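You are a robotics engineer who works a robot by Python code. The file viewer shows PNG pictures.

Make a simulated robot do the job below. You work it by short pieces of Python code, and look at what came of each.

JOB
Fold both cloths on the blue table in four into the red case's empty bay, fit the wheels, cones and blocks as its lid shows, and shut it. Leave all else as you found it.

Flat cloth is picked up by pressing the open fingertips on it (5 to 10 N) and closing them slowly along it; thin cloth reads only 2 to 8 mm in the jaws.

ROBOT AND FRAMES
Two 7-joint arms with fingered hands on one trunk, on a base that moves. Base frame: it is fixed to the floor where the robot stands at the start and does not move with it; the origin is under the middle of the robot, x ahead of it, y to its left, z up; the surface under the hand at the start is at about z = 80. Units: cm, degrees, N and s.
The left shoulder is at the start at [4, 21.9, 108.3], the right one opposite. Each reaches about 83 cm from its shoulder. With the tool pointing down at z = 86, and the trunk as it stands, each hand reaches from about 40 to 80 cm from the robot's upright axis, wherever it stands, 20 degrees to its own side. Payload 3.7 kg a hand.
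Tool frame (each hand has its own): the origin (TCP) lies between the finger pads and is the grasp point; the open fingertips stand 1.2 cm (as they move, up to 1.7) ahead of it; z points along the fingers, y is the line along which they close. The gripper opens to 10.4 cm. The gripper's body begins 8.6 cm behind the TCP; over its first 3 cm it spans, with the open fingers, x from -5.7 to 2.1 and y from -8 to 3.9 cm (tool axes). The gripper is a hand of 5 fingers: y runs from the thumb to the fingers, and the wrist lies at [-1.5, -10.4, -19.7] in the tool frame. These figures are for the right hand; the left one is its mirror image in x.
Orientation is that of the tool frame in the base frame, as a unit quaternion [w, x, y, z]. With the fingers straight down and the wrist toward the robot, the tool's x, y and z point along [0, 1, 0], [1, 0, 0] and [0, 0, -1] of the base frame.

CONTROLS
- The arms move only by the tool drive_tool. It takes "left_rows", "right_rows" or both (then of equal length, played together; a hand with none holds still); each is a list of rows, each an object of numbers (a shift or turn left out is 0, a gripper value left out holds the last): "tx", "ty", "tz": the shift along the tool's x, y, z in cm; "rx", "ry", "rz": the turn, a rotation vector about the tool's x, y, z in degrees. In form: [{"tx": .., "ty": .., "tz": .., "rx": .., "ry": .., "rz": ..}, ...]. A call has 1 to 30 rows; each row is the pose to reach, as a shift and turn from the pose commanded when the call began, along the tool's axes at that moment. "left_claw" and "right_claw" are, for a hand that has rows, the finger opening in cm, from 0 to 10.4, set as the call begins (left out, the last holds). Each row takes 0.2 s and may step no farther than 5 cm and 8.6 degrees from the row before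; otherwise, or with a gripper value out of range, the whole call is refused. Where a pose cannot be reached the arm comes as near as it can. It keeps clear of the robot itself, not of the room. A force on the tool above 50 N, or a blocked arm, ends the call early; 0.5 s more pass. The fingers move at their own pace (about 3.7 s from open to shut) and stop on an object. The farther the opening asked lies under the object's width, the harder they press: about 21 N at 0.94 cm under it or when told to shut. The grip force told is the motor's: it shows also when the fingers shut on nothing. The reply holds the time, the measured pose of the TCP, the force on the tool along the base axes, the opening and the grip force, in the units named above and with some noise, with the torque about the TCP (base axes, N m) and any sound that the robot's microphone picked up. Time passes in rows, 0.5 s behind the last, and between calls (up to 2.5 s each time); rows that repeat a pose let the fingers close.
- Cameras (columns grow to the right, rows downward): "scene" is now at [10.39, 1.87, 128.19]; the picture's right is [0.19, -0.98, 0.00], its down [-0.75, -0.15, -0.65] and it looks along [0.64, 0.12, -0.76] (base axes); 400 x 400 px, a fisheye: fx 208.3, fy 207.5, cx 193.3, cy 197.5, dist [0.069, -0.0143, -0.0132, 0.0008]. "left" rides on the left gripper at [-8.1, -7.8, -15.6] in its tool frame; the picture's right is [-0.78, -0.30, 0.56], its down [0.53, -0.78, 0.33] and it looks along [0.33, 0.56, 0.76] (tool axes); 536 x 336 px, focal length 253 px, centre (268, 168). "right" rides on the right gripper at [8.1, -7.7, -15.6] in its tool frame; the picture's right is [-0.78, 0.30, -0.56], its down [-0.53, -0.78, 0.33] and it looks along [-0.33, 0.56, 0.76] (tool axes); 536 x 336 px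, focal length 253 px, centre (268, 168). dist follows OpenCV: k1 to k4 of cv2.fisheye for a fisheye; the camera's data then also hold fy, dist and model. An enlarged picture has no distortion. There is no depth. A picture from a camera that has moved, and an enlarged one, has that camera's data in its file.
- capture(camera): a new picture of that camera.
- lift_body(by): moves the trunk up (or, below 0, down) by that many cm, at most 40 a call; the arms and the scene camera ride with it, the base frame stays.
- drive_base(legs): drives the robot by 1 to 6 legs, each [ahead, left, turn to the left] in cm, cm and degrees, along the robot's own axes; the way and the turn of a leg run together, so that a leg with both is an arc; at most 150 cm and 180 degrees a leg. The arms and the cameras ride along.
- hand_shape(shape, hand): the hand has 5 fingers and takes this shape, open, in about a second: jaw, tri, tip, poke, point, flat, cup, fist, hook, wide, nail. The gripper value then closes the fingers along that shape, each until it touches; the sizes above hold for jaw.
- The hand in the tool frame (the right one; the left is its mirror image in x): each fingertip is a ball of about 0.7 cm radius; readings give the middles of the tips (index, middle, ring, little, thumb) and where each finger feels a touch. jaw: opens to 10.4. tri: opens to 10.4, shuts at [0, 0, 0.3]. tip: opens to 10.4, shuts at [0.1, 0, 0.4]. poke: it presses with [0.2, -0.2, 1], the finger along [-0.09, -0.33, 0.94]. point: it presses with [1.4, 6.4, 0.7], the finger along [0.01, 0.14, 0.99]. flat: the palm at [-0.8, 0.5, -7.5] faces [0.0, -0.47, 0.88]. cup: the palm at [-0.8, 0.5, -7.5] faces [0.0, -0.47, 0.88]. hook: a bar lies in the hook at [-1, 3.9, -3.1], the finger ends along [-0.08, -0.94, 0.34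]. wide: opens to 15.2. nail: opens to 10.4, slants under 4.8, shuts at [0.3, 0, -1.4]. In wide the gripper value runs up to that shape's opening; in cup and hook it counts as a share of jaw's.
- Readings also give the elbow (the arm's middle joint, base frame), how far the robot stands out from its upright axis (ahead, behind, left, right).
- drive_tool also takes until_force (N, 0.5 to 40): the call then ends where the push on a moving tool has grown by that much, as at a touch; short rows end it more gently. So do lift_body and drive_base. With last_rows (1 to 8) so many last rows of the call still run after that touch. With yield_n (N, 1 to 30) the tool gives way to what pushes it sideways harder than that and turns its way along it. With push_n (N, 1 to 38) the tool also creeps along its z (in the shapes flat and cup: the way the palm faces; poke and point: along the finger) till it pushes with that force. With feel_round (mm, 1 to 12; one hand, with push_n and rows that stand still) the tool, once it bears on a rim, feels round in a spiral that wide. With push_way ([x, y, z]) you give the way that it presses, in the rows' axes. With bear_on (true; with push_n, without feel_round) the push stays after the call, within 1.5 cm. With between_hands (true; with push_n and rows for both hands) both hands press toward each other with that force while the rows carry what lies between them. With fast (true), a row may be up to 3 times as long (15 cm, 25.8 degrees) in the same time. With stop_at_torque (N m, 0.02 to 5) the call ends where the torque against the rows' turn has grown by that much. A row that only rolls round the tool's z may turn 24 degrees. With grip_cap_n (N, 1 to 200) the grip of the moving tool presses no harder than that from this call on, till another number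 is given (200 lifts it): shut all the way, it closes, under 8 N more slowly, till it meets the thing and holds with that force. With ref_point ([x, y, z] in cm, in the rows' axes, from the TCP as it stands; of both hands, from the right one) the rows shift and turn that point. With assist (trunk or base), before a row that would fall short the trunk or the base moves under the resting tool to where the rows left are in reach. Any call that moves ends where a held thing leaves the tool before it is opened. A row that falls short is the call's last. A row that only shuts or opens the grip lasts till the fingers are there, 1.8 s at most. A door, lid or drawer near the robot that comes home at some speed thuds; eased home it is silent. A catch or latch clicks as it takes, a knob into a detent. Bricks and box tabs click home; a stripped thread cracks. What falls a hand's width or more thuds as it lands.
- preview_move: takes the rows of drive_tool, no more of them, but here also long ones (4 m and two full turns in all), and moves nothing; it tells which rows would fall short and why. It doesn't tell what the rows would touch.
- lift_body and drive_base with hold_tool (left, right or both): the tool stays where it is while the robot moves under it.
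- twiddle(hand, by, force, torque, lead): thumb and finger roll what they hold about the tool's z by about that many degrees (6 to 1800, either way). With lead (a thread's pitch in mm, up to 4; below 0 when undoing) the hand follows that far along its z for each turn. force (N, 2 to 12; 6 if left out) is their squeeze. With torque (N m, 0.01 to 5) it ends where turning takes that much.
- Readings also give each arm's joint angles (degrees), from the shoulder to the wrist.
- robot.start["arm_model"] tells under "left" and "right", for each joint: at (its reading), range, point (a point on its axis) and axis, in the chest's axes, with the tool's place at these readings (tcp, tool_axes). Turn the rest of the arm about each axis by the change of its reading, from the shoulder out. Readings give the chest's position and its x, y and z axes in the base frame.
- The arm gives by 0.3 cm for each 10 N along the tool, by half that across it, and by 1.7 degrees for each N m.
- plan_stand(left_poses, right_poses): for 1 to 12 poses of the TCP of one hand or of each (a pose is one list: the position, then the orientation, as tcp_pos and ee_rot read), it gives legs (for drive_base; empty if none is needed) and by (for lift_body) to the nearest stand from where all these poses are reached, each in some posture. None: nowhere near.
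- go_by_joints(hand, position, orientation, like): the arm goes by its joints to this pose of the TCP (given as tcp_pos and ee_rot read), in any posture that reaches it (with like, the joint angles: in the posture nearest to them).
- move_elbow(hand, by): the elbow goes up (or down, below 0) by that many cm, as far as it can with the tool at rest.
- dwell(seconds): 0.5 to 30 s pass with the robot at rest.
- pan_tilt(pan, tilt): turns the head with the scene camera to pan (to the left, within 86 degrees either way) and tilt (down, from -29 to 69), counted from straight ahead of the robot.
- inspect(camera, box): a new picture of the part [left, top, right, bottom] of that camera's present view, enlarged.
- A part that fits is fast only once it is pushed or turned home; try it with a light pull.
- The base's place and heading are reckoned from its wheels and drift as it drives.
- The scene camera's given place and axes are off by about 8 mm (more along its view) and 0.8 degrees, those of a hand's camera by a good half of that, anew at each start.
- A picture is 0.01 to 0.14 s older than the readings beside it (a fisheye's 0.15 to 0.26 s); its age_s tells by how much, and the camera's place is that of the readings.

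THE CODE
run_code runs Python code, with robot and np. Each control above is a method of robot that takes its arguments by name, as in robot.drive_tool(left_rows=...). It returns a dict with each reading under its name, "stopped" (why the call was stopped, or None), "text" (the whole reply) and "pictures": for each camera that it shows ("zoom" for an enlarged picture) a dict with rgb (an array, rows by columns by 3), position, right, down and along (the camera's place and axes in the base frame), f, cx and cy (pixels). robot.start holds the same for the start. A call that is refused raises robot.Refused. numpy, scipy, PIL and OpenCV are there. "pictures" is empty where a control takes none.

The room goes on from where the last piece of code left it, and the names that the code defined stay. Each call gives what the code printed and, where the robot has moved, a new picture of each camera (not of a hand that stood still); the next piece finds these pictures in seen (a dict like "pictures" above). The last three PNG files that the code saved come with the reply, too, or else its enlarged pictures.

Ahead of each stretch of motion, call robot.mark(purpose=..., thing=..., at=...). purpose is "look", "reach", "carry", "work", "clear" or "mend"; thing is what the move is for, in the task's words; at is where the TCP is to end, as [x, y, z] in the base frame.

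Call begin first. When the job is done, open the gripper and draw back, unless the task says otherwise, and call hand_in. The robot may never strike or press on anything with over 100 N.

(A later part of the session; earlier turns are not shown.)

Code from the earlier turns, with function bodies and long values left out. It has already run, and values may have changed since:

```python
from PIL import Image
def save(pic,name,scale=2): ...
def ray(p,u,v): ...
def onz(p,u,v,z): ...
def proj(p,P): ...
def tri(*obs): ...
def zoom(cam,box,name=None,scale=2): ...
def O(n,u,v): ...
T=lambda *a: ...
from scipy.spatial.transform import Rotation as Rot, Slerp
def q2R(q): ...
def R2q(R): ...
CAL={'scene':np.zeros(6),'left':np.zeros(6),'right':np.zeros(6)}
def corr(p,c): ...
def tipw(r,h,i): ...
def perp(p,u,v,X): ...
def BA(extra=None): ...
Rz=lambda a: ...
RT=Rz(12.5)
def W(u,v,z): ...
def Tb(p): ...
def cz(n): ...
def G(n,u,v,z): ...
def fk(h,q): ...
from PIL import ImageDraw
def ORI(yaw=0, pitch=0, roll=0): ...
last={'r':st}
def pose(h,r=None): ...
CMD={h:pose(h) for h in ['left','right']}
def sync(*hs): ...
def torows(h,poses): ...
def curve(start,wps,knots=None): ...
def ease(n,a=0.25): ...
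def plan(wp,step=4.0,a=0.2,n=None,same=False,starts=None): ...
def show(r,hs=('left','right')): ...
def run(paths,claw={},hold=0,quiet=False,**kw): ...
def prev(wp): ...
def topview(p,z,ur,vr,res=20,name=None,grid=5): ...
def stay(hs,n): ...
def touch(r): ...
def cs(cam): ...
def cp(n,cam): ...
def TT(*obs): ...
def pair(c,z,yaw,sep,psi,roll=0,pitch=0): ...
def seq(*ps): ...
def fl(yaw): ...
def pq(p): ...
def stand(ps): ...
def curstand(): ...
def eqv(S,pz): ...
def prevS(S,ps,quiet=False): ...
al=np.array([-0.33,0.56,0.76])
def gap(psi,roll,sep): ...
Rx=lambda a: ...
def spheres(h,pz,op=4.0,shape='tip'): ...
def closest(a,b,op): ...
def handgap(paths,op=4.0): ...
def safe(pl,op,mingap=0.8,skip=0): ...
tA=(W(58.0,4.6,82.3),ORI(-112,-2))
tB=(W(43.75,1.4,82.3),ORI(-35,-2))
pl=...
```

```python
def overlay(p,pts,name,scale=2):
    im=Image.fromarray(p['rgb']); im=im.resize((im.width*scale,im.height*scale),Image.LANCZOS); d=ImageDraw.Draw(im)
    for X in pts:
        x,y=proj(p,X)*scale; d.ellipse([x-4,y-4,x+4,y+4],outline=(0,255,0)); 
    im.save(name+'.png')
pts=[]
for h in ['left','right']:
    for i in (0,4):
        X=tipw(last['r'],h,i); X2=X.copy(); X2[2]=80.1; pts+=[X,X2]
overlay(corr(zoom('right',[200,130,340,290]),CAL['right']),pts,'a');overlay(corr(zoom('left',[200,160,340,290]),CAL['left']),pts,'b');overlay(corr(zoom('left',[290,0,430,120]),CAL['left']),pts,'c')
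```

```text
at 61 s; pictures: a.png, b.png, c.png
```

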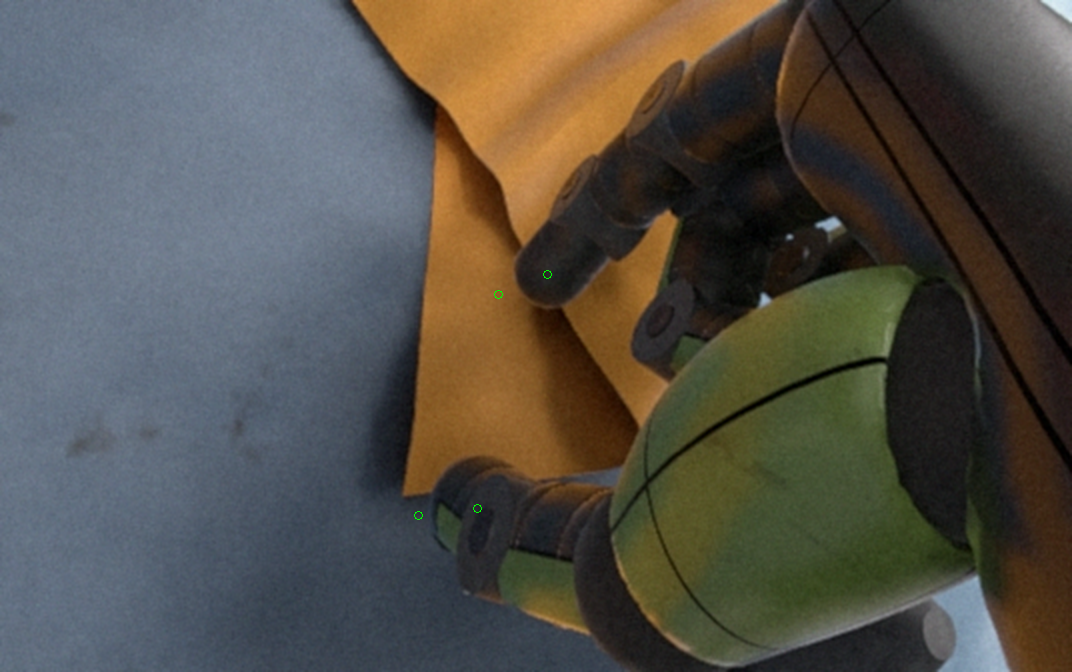

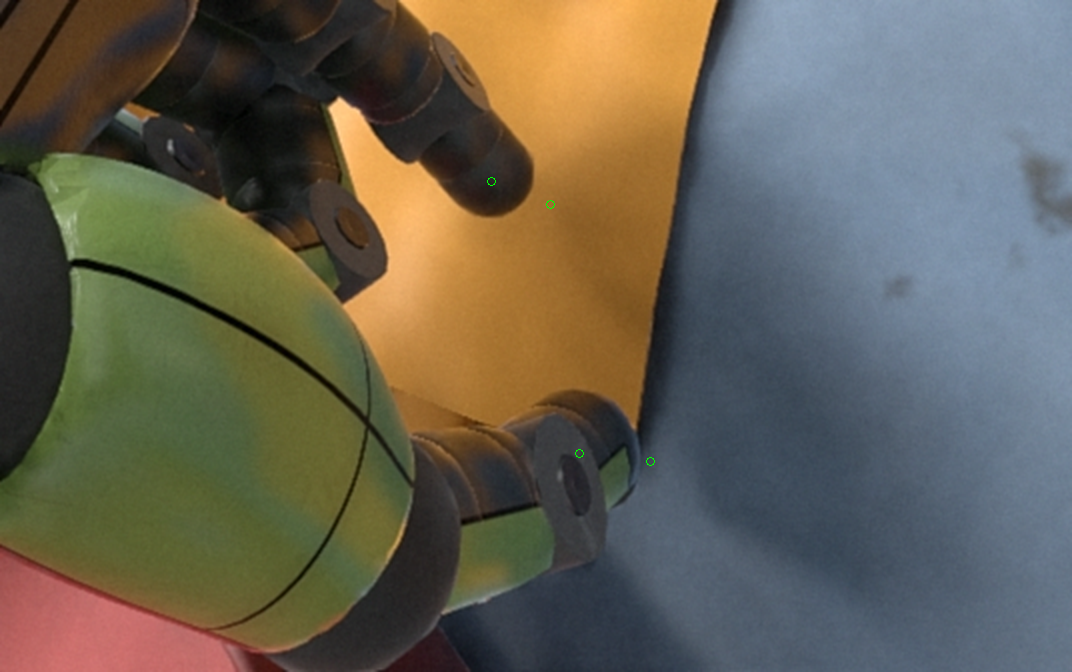

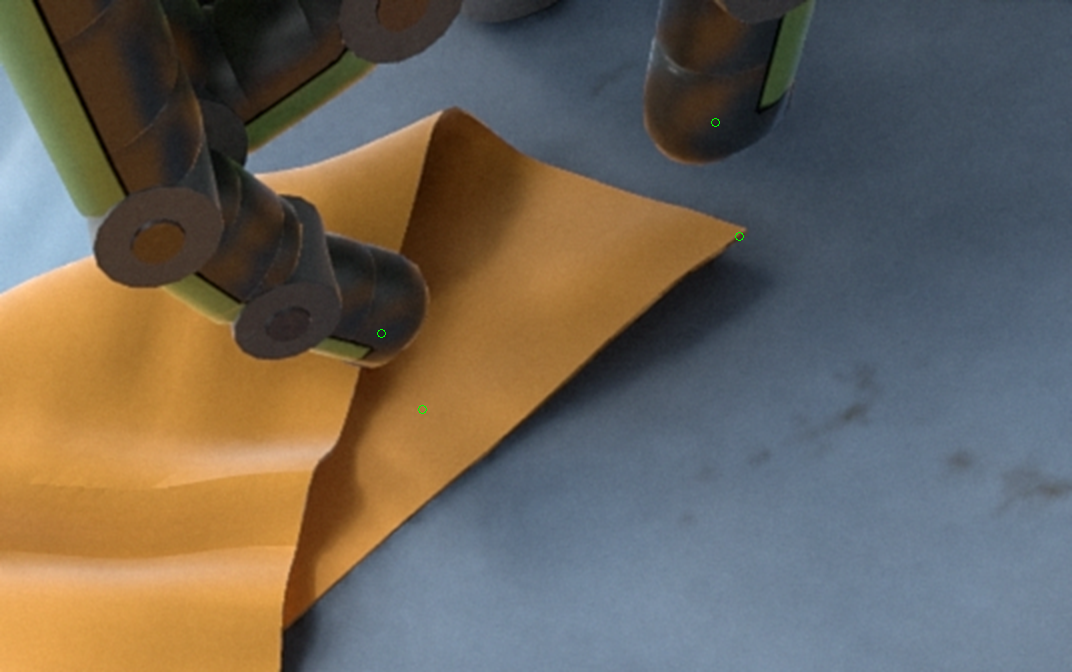

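```python
tA=(W(58.0,4.5,81.7),ORI(-112,-2)); tB=(W(43.6,1.45,81.4),ORI(-35,-2))
pl=plan({'left':[tA],'right':[tB]},n=1,a=0)
r=run(pl,hold=3,push_n=6); touch(r)
if min(r['left_force'][2],r['right_force'][2])>3.5:
    r=run(stay(['left','right'],7),claw={'left':0,'right':0},push_n=6); touch(r); print(r['left_fingertips'],r['right_fingertips'])
    zoom('right',[200,170,340,290],'a');zoom('left',[200,160,340,290],'b')
```

```text
t 62.7 stopped None
  left T [57.96  4.37 81.42] F [-1.24  0.89  6.1 ] open 3.22 grip 0.0 q [48.4, 32.8, -44.4, 101.8, 84.6, -89.2, -46.1]
  right T [43.58  1.39 80.94] F [-0.68 -1.69  8.8 ] open 3.02 grip 0.1 q [88.2, -3.4, -104.1, 124.6, -116.5, 110.4, -29.6]
left_mean force: [-1.15, 0.07, 5.77]
left_moment: [-0.13, 0.05, -0.04]
left_touch: [[-0.23, 2.23, 1.21], -, -, -, -]
right_mean force: [0.18, -0.66, 4.29]
right_moment: [-0.02, -0.17, 0.0]
right_touch: [[0.32, 2.35, 1.21], -, -, -, -]
t 66.4 stopped None
  left T [57.98  4.41 81.39] F [0.26 0.25 6.5 ] open 0.0 grip 20.5 q [48.4, 32.8, -44.4, 102.1, 84.3, -89.2, -45.9]
  right T [43.6   1.47 80.95] F [-0.51  0.93  5.3 ] open 0.0 grip 21.1 q [88.3, -3.4, -103.9, 124.4, -116.1, 110.2, -29.9]
left_mean force: [-0.68, 0.14, 5.25]
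left_moment: [-0.05, 0.02, 0.01]
right_mean force: [-0.5, 0.7, 6.15]
right_moment: [-0.03, 0.04, -0.03]
[[-0.18, 0.23, 0.42], [0.98, -0.21, -5.82], [2.5, -0.47, -6.52], [3.66, -0.49, -7.1], [0.43, -0.4, 0.24]] [[0.2, 0.29, 0.35], [-0.93, -0.25, -5.91], [-2.43, -0.53, -6.53], [-3.68, -0.52, -6.95], [-0.33, -0.49, 0.42]]
at 66 s; pictures: scene, right, left, a.png, b.png
```

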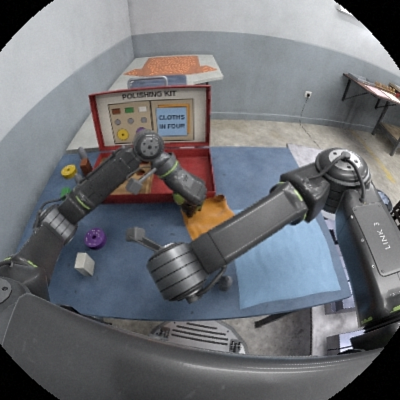

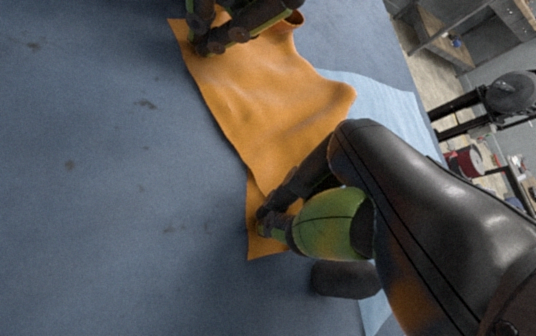

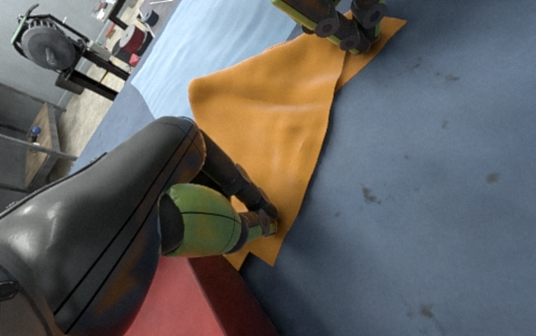

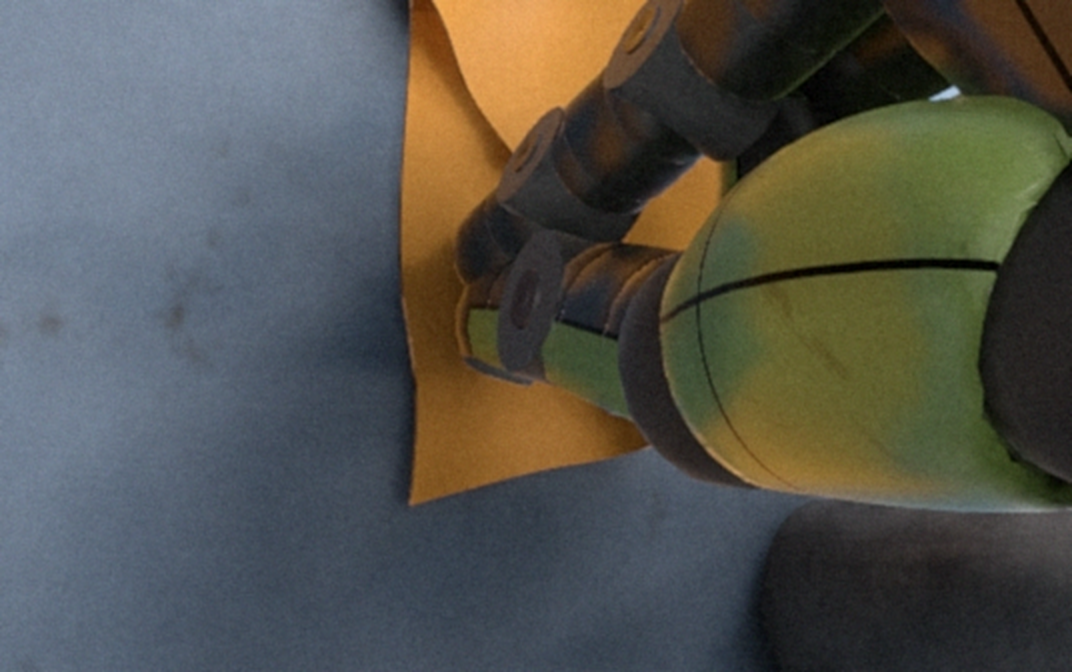

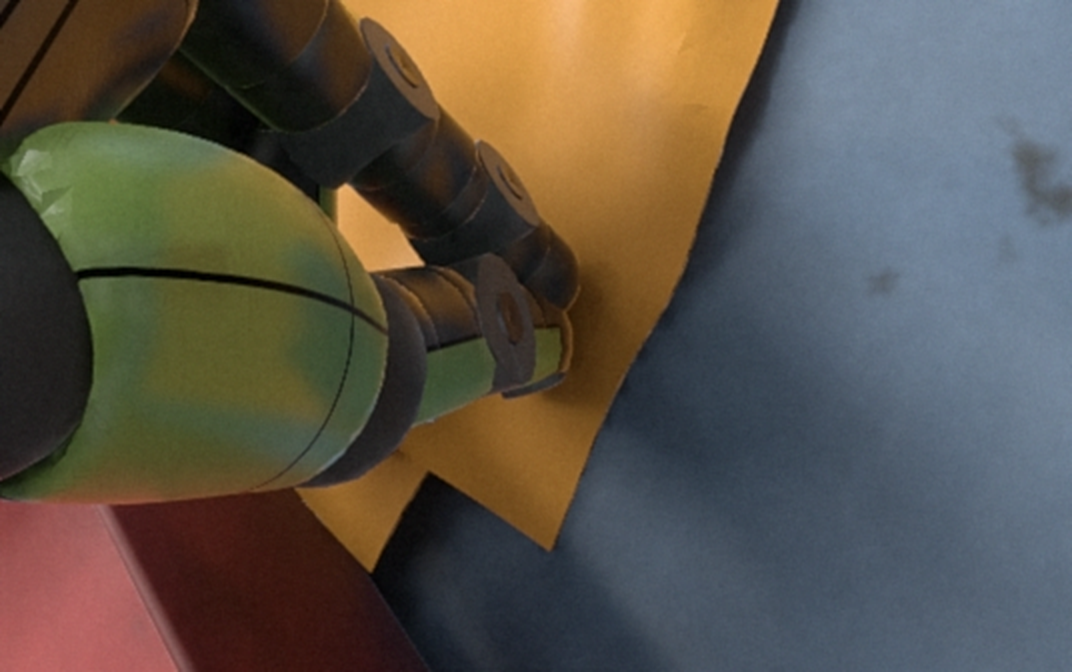

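```python
robot.mark(purpose='mend',thing='orange cloth',at=(CMD['right'][0]+[0,0,1.5]).tolist())
pl=plan({h:[(CMD[h][0]+[0,0,1.8],CMD[h][1]@Rx(-2))] for h in ['left','right']},n=2,a=0)
r=run(pl); sync()
zoom('right',[200,170,340,290],'a');zoom('left',[200,160,340,290],'b');
```

```text
t 67.3 stopped None
  left T [57.97  4.49 82.84] F [ 0.26  0.25 -0.2 ] open 0.0 grip 20.9 q [49.0, 33.1, -43.0, 102.2, 86.6, -89.9, -45.4]
  right T [43.49  1.37 82.54] F [ 0.08 -0.12  0.3 ] open 0.0 grip 21.4 q [87.4, -4.0, -101.2, 125.4, -116.0, 115.2, -29.9]
at 70 s; pictures: scene, right, left, a.png, b.png
```

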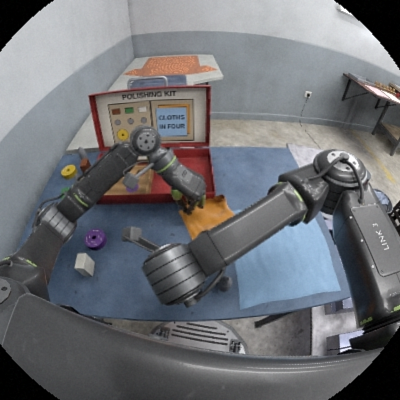

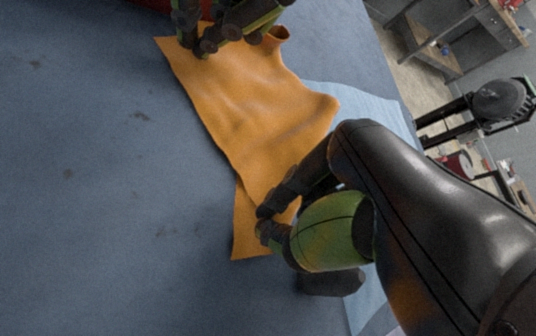

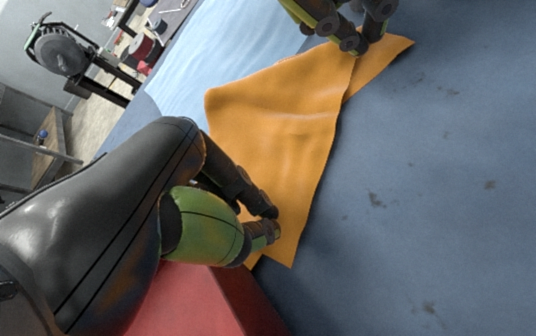

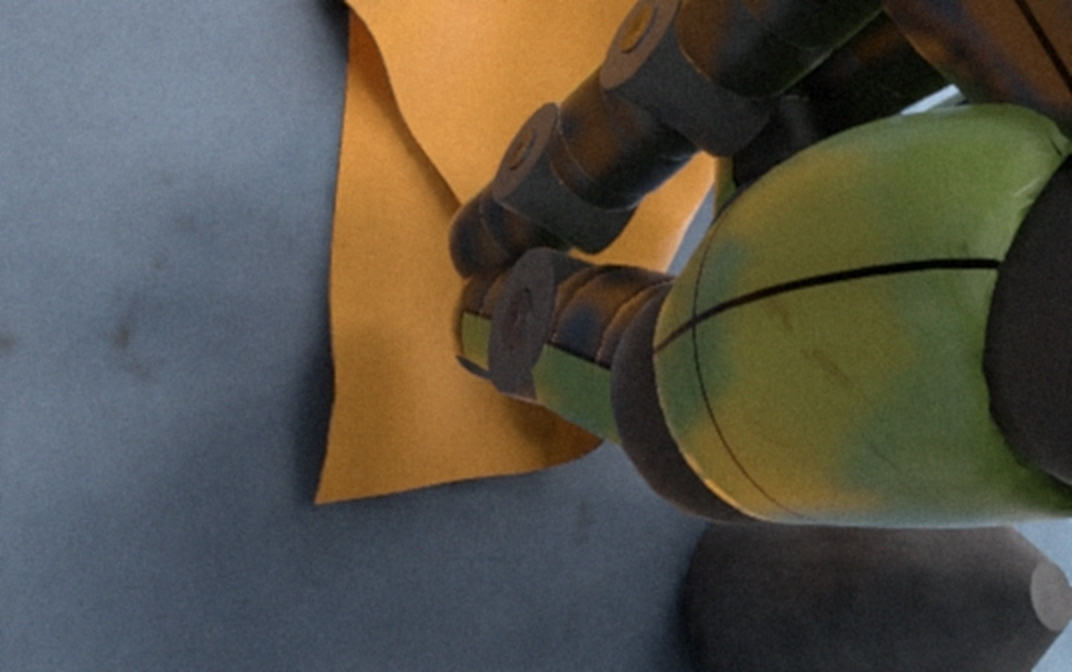

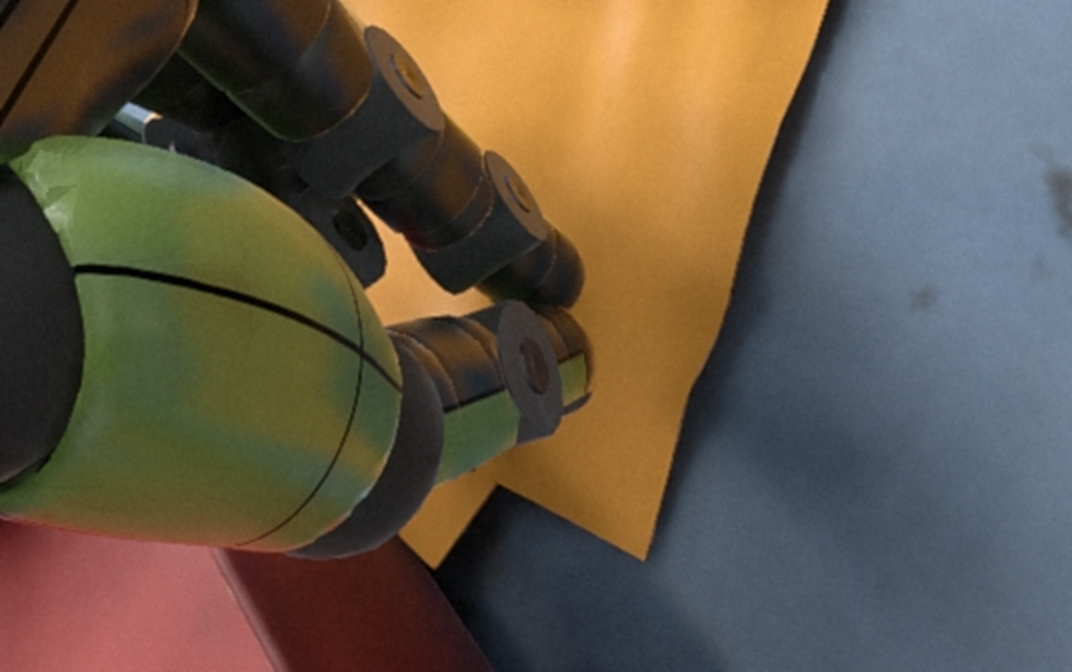

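```python
A=Tb(onz(cp('b','left'),646/2,560/2,80.5));B=Tb(onz(cp('a','right'),316/2,502/2,80.7)); print(A,B, TT((cs('left'),291,268),(cs('right'),152,37)),TT((cs('left'),416,42),(cs('right'),230,260)))
def cop(h,r=None):
    r=r or last['r']; p,R=pose(h,r); F=np.array(r[h+'_force']); M=np.array(r[h+'_moment'])*100
    F=R.T@F; M=R.T@M; z=1.15
    return np.array([(z*F[0]-M[1])/F[2],(M[0]+z*F[1])/F[2]])
```

```text
[59.9   7.34 80.5 ] [41.35  3.87 80.7 ] (array([60.1 ,  7.17, 79.92]), [0.09, 0.09]) (array([41.35,  3.85, 80.69]), [0.07, 0.07])
at 70 s; pictures: none, as the robot has not moved
```

```python
oA=ORI(-112,1.5,7); oB=ORI(-32,1.5,7)
pl=plan({'left':[(W(58.8,4.2,82.6),oA)],'right':[(W(43.9,1.85,82.3),oB)]},n=6,a=0.3)
if safe(pl,3):
    robot.mark(purpose='mend',thing='orange cloth',at=W(43.9,1.85,81).tolist())
    r=run(pl,claw={'left':3,'right':3}); sync()
    pl=plan({'left':[(W(58.9,4.25,81.7),oA)],'right':[(W(43.8,1.9,81.3),oB)]},n=1,a=0)
    r=run(pl,hold=3,push_n=7); touch(r); print(cop('left'),cop('right'))
```

```text
gap [7.6 7.6 7.7 7.8 7.8 7.9]
every row is in reach
t 73.8 stopped None
  left T [58.86  4.2  82.65] F [-0.15  0.24 -0.1 ] open 3.39 grip 0.0 q [46.0, 35.2, -41.1, 105.8, 84.0, -84.4, -49.5]
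  right T [43.9   1.82 82.35] F [-0.06 -0.29  0.3 ] open 3.16 grip 0.1 q [86.1, -2.1, -103.0, 130.2, -125.4, 114.2, -28.8]
t 75.1 stopped None
  left T [59.    4.23 81.32] F [0.28 2.19 6.2 ] open 2.75 grip 2.7 q [45.2, 34.9, -41.9, 104.6, 82.9, -83.7, -50.5]
  right T [43.85  2.04 80.96] F [-0.48 -1.23  8.6 ] open 2.9 grip 0.0 q [84.9, -2.4, -105.3, 129.2, -127.5, 112.8, -28.1]
left_mean force: [-0.28, 1.75, 5.9]
left_moment: [0.1, -0.04, 0.02]
left_touch: [-, -, -, -, [-0.23, -1.9, 1.06]]
right_mean force: [-0.16, -0.98, 6.03]
right_moment: [0.05, 0.21, 0.04]
right_touch: [-, -, -, -, [-0.75, -2.38, 1.01]]
[ 0.34 -1.34] [-0.22 -2.57]
at 75 s; pictures: scene, right, left
```

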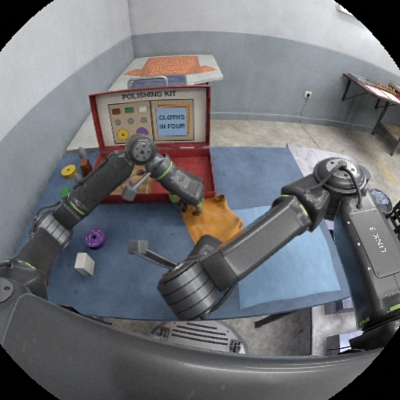

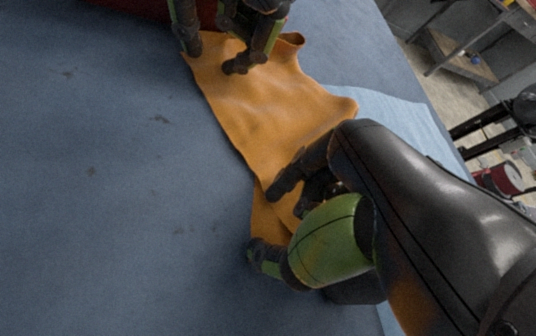

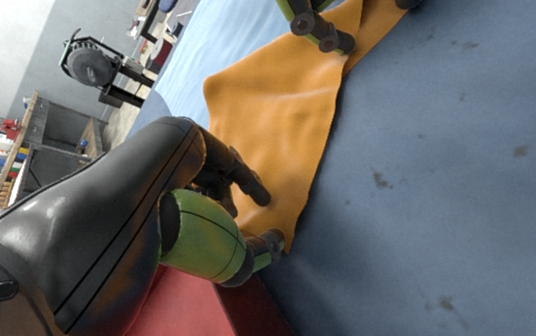

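```python
def level(tol=1.0,gain=0.55,it=3,F=7,hs=('left','right')):
    for i in range(it):
        c={h:cop(h)[1] for h in hs}; print('cop',c)
        if all(abs(x)<tol for x in c.values()): break
        run({h:[(CMD[h][0],CMD[h][1]@Rx(-gain*c[h]))]*2 for h in hs},push_n=F)
level(it=2); print(cop('left'),cop('right'))
zoom('right',[200,170,340,290],'a');zoom('left',[200,160,340,290],'b');
```

```text
cop {'left': np.float64(-1.3374733642441468), 'right': np.float64(-2.570634313152709)}
t 76.3 stopped None
  left T [58.92  4.16 81.4 ] F [-0.1   0.02  5.8 ] open 2.52 grip 0.0 q [45.4, 34.8, -42.2, 104.8, 82.7, -84.0, -50.1]
  right T [43.89  1.99 80.93] F [-0.18 -0.37  3.3 ] open 3.02 grip 7.0 q [84.9, -1.5, -104.8, 129.2, -127.1, 111.7, -28.9]
cop {'left': np.float64(-0.8475710691405529), 'right': np.float64(-1.468872015829414)}
t 77.5 stopped None
  left T [58.93  4.13 81.39] F [-0.88  0.19  6.  ] open 2.55 grip 0.5 q [45.7, 34.6, -42.5, 104.6, 82.4, -84.3, -50.0]
  right T [43.89  2.1  80.86] F [-0.81 -0.43  8.3 ] open 2.29 grip 0.8 q [84.8, -1.2, -104.7, 129.1, -127.2, 111.1, -29.1]
[ 0.22 -0.9 ] [ 0.06 -0.77]
at 77 s; pictures: scene, right, a.png, b.png
```

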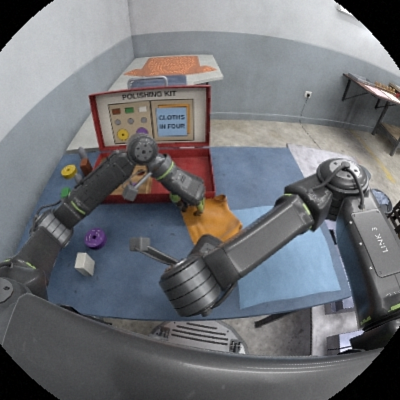

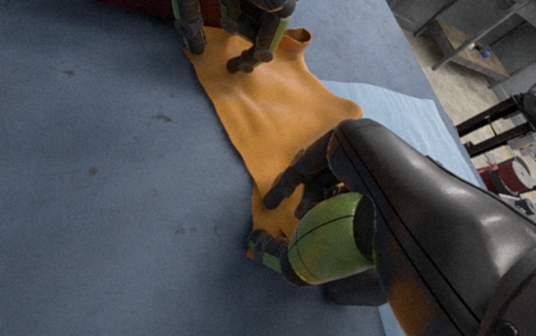

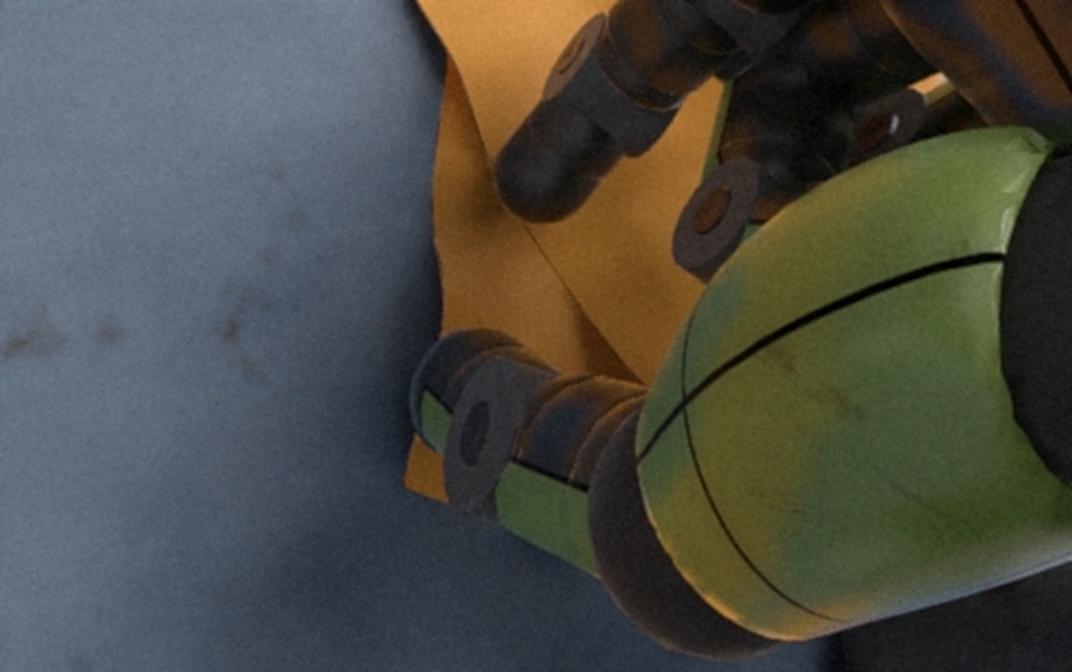

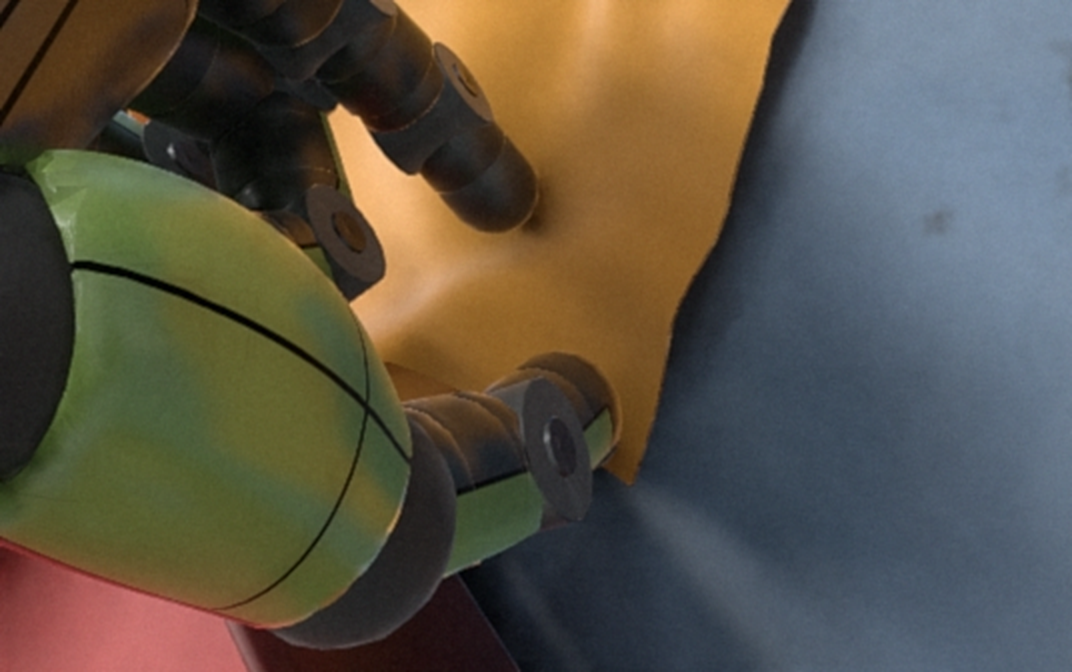

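```python
r=run(stay(['left','right'],6),claw={'left':0,'right':0},push_n=7); touch(r); print(r['left_fingertips'],r['right_fingertips'])
zoom('right',[200,170,340,290],'a');zoom('left',[200,160,340,290],'b');
```

```text
t 79.8 stopped None
  left T [58.92  4.16 81.3 ] F [-1.06  1.67  7.9 ] open 0.7 grip 20.5 q [45.5, 34.7, -42.4, 104.6, 82.5, -84.1, -50.2]
  right T [43.91  2.14 80.73] F [-0.37 -0.74  7.3 ] open 1.13 grip 20.9 q [84.7, -1.3, -104.9, 129.0, -127.3, 111.0, -29.1]
left_mean force: [-0.06, 0.93, 7.57]
left_moment: [-0.06, 0.01, -0.01]
left_touch: [[-0.48, 0.77, 1.1], -, -, -, [-0.15, -1.09, 1.12]]
right_mean force: [-0.23, -0.37, 7.36]
right_moment: [0.0, 0.0, 0.0]
[[-0.22, 0.59, 0.24], [0.77, -0.21, -5.92], [2.54, -0.34, -6.52], [3.74, -0.58, -6.96], [0.07, -0.78, 0.18]] [[0.06, 0.82, 0.1], [-0.81, -0.21, -5.89], [-2.5, -0.46, -6.46], [-3.7, -0.38, -6.93], [-0.01, -0.6, 0.02]]
at 80 s; pictures: scene, right, left, a.png, b.png
```

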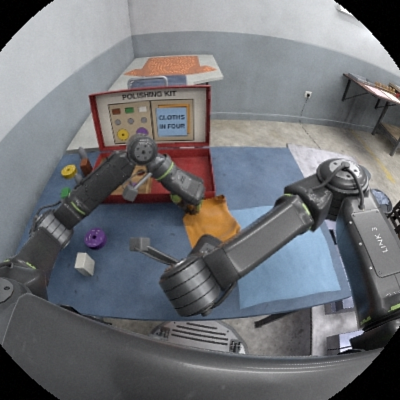

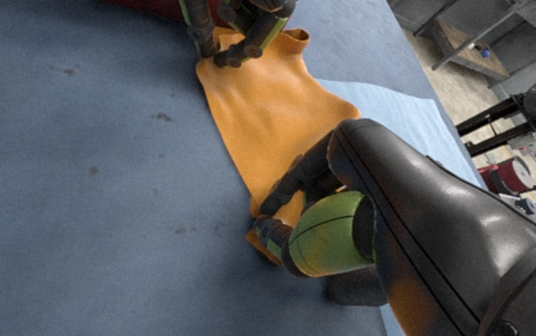

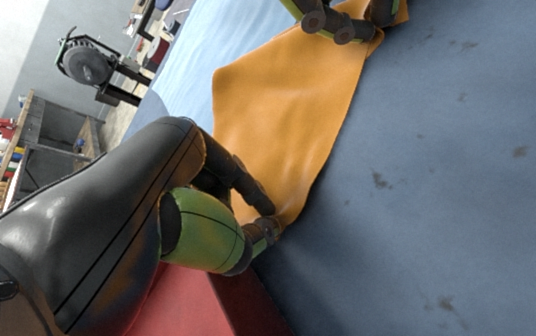

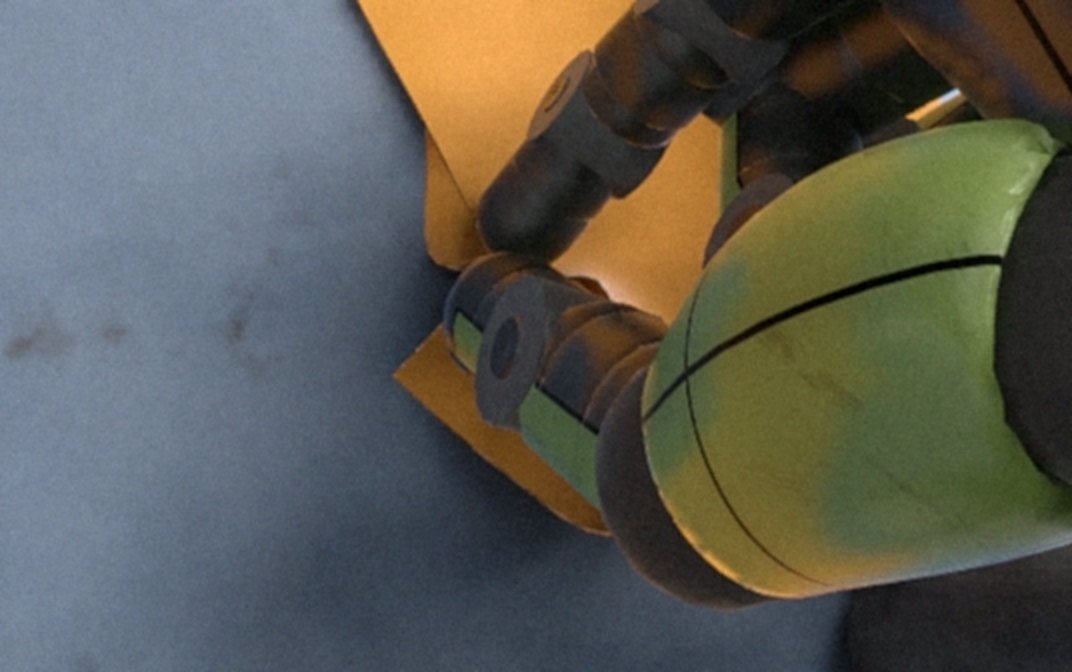

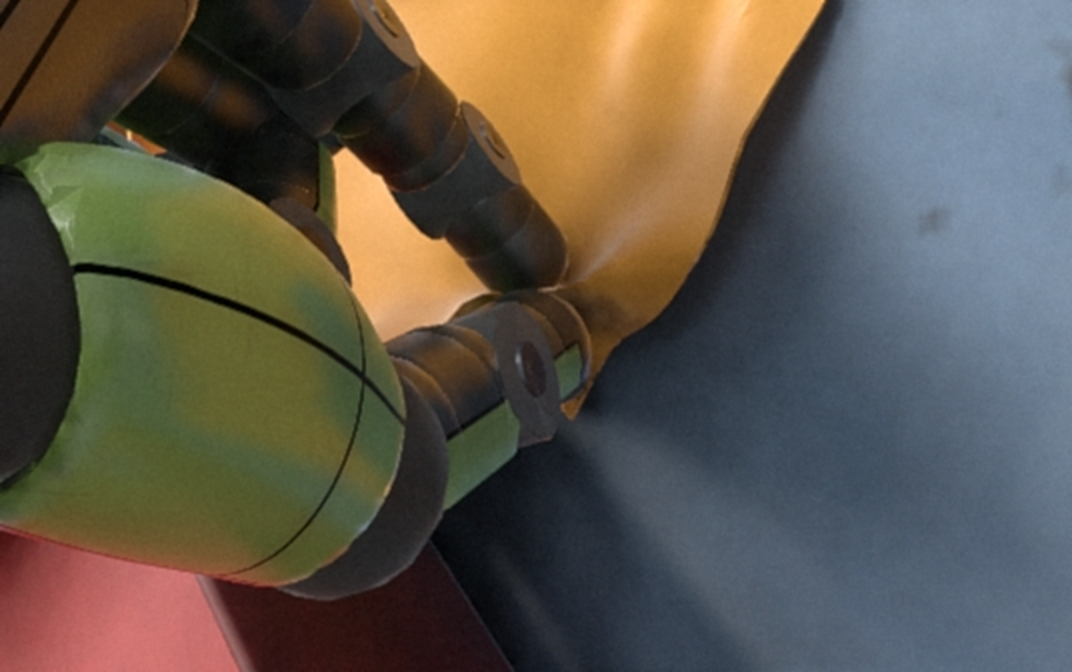

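```python
wp={'left':[(W(58.6,4.8,85),ORI(-108,0,5)),(W(58,7,90),ORI(-100,0,3))],'right':[(W(44,2,84.5),ORI(-27,0,7)),(W(44.3,1.0,89.5),ORI(-12,0,5))]}
pl=plan(wp,step=1.5,a=0.25,same=True)
if safe(pl,0):
    robot.mark(purpose='mend',thing='orange cloth',at=W(50,0,108).tolist())
    r=run(pl); sync(); print(r['left_fingertips'],r['right_fingertips'])
```

```text
gap [8.5 8.4 8.4 8.4 8.3 8.3 8.3 8.3 8.4 8.4 8.5]
every row is in reach
t 82.4 stopped None
  left T [58.06  6.97 89.7 ] F [-0.17  0.14 -0.1 ] open 0.61 grip 9.3 q [52.2, 38.8, -36.7, 112.5, 86.9, -90.5, -29.6]
  right T [44.35  0.9  89.28] F [ 0.03 -0.31  0.1 ] open 0.78 grip 9.8 q [106.1, 7.3, -98.8, 137.1, -115.2, 94.4, -47.8]
[[-0.21, 0.61, 0.35], [0.77, -0.21, -5.92], [2.54, -0.34, -6.52], [3.74, -0.58, -6.96], [0.11, -0.74, 0.18]] [[0.1, 0.79, 0.23], [-0.81, -0.21, -5.89], [-2.49, -0.39, -6.54], [-3.69, -0.56, -7.11], [0.0, -0.61, 0.07]]
at 83 s; pictures: scene, right, left
```

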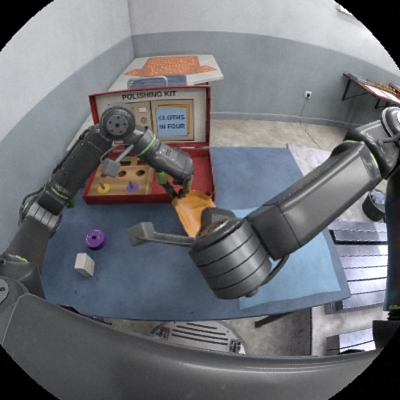

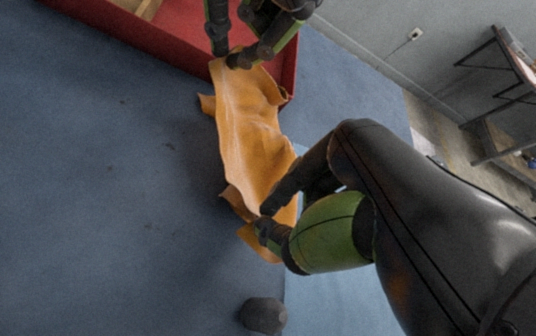

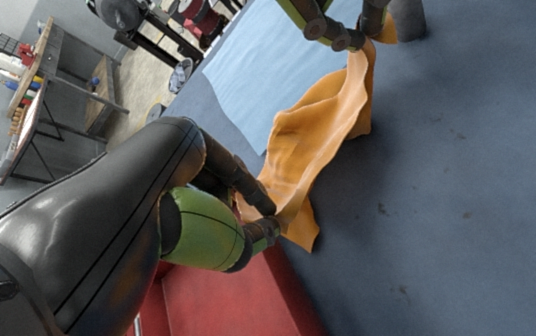

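```python
zoom('right',[190,150,320,280],'a');zoom('left',[290,10,420,150],'b');zoom('left',[230,130,380,270],'c');
```

```text
at 83 s; pictures: a.png, b.png, c.png
```

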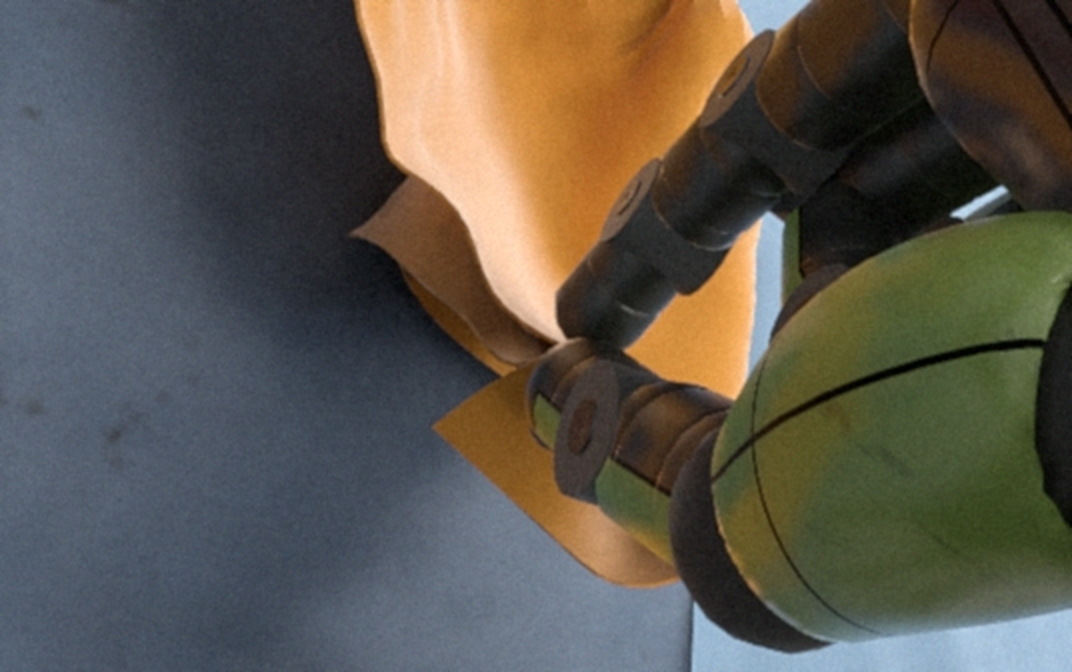

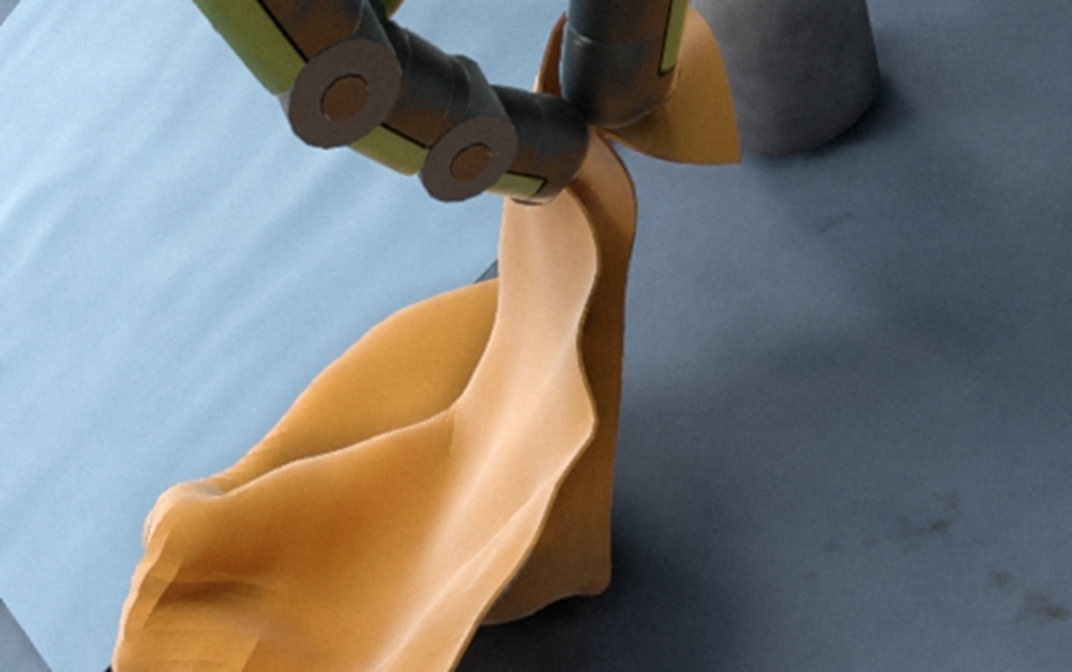

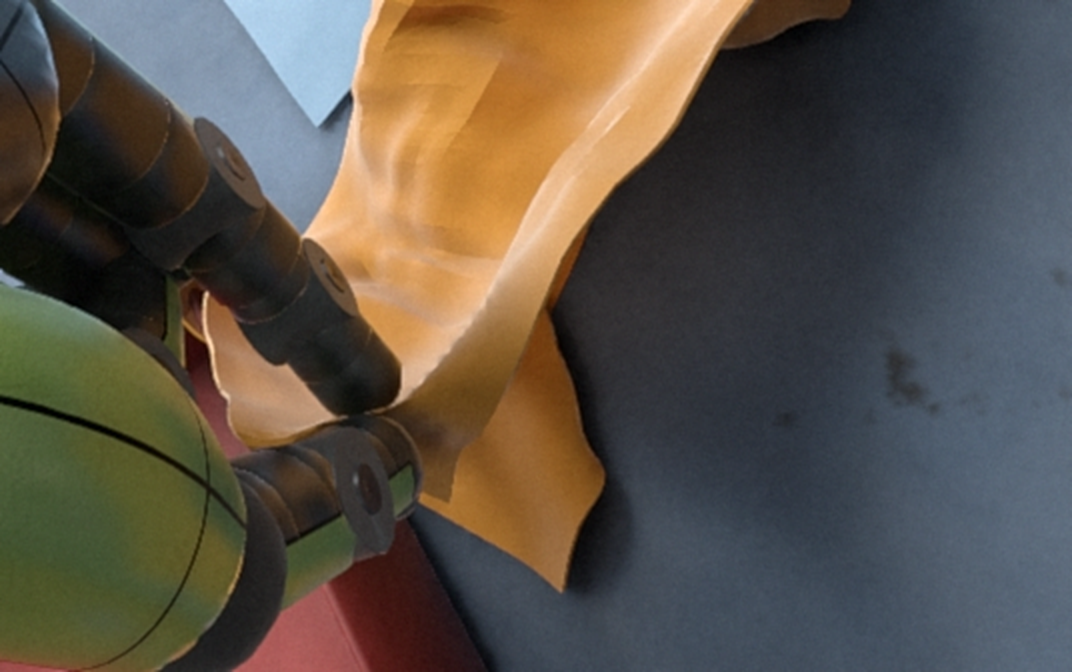

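```python
wp={'left':[(W(58.5,15,92),ORI(-88,0,0))]}
pl=plan(wp,step=0.7,a=0.1)
if safe(pl,0):
    robot.mark(purpose='mend',thing='orange cloth',at=wp['left'][0][0].tolist())
    r=run(pl,until_force=5); sync(); show(r); print(np.linalg.norm(CMD['left'][0]-CMD['right'][0]))
```

```text
gap min 8.57
every row is in reach
t 86.6 stopped None
  left T [58.43 14.93 92.02] F [-0.08  0.12 -0.2 ] open 0.61 grip 9.6 q [48.1, 51.7, -27.4, 115.5, 93.9, -90.8, -24.3]
t 86.6 stopped None
  left T [58.43 14.93 92.02] F [-0.08  0.12 -0.2 ] open 0.61 grip 9.6 q [48.1, 51.7, -27.4, 115.5, 93.9, -90.8, -24.3]
  right T [44.34  0.91 89.28] F [ 0.15 -0.24  0.3 ] open 0.75 grip 9.6 q [106.1, 7.4, -98.8, 137.2, -115.2, 94.4, -47.8]
20.057888722395482
at 87 s; pictures: scene, left
```

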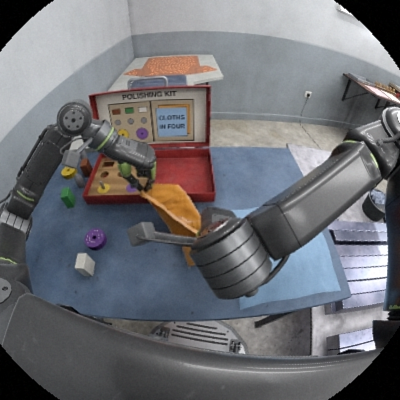

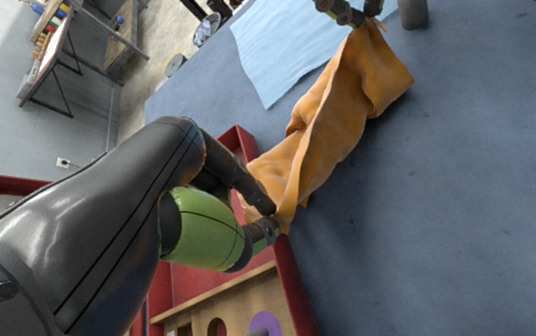

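```python
save(robot.capture(camera='right')['pictures']['right'],'a.png');zoom('left',[230,0,450,250],'b')
def two(c,z,yaw,sep,yl,yr,rl=0,rr=0,pitch=0):
    f,l=fl(yaw); c=np.array(c,float); Rp=RT@Rz(yaw)@Rot.from_euler('y',-pitch,degrees=True).as_matrix()@Rz(-yaw)@RT.T
    return {'left':(W(*(c+l*sep/2),z),Rp@ORI(yaw+yl,0,rl)),'right':(W(*(c-l*sep/2),z),Rp@ORI(yaw+yr,0,rr))}
S=curstand()
for dz in (0,7,12):
  for yl,yr in [(-60,30),(-75,30)]:
    ps=[two((50,9),100,-25,22,-50,30),two((42.5,11.5),108,0,22.5,yl,yr),two((50,11.5),101,0,22.5,yl,yr),two((57,11.5),94,0,22.5,yl,yr),two((52,11.5),89,0,22.5,yl,yr),two((46,11.5),82,0,22.5,yl,yr)]
    prevS(S+[0,0,0,dz],ps)
```

```text
[ 15.09   4.3  -12.4  108.25] left hand would fall short: row 6 (row 6: joint 4 at its end (1 is at the shoulder); short by 4.7 cm and 0.0 degrees; the last pose is in reach with the trunk moved by 5.0 cm; with assist the robot looks for a place from which the
[ 15.09   4.3  -12.4  108.25] every row is in reach
[ 15.09   4.3  -12.4  115.25] left hand would fall short: row 2, 3 (row 2: joint 4 at its end (1 is at the shoulder); short by 4.6 cm and 5.0 degrees; another posture of the arm reaches the last pose; with assist the robot looks for a place from which the rows
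[ 15.09   4.3  -12.4  115.25] every row is in reach
[ 15.09   4.3  -12.4  120.25] left hand would fall short: row 2, 3 (row 2: joint 4 at its end (1 is at the shoulder); short by 7.0 cm and 7.0 degrees; another posture of the arm reaches the last pose; with assist the robot looks for a place from which the rows
[ 15.09   4.3  -12.4  120.25] left hand would fall short: row 2, 3 (row 2: joint 4 at its end (1 is at the shoulder); short by 4.5 cm and 0.0 degrees; another posture of the arm reaches the last pose; with assist the robot looks for a place from which the rows
at 87 s; pictures: scene, a.png, b.png
```

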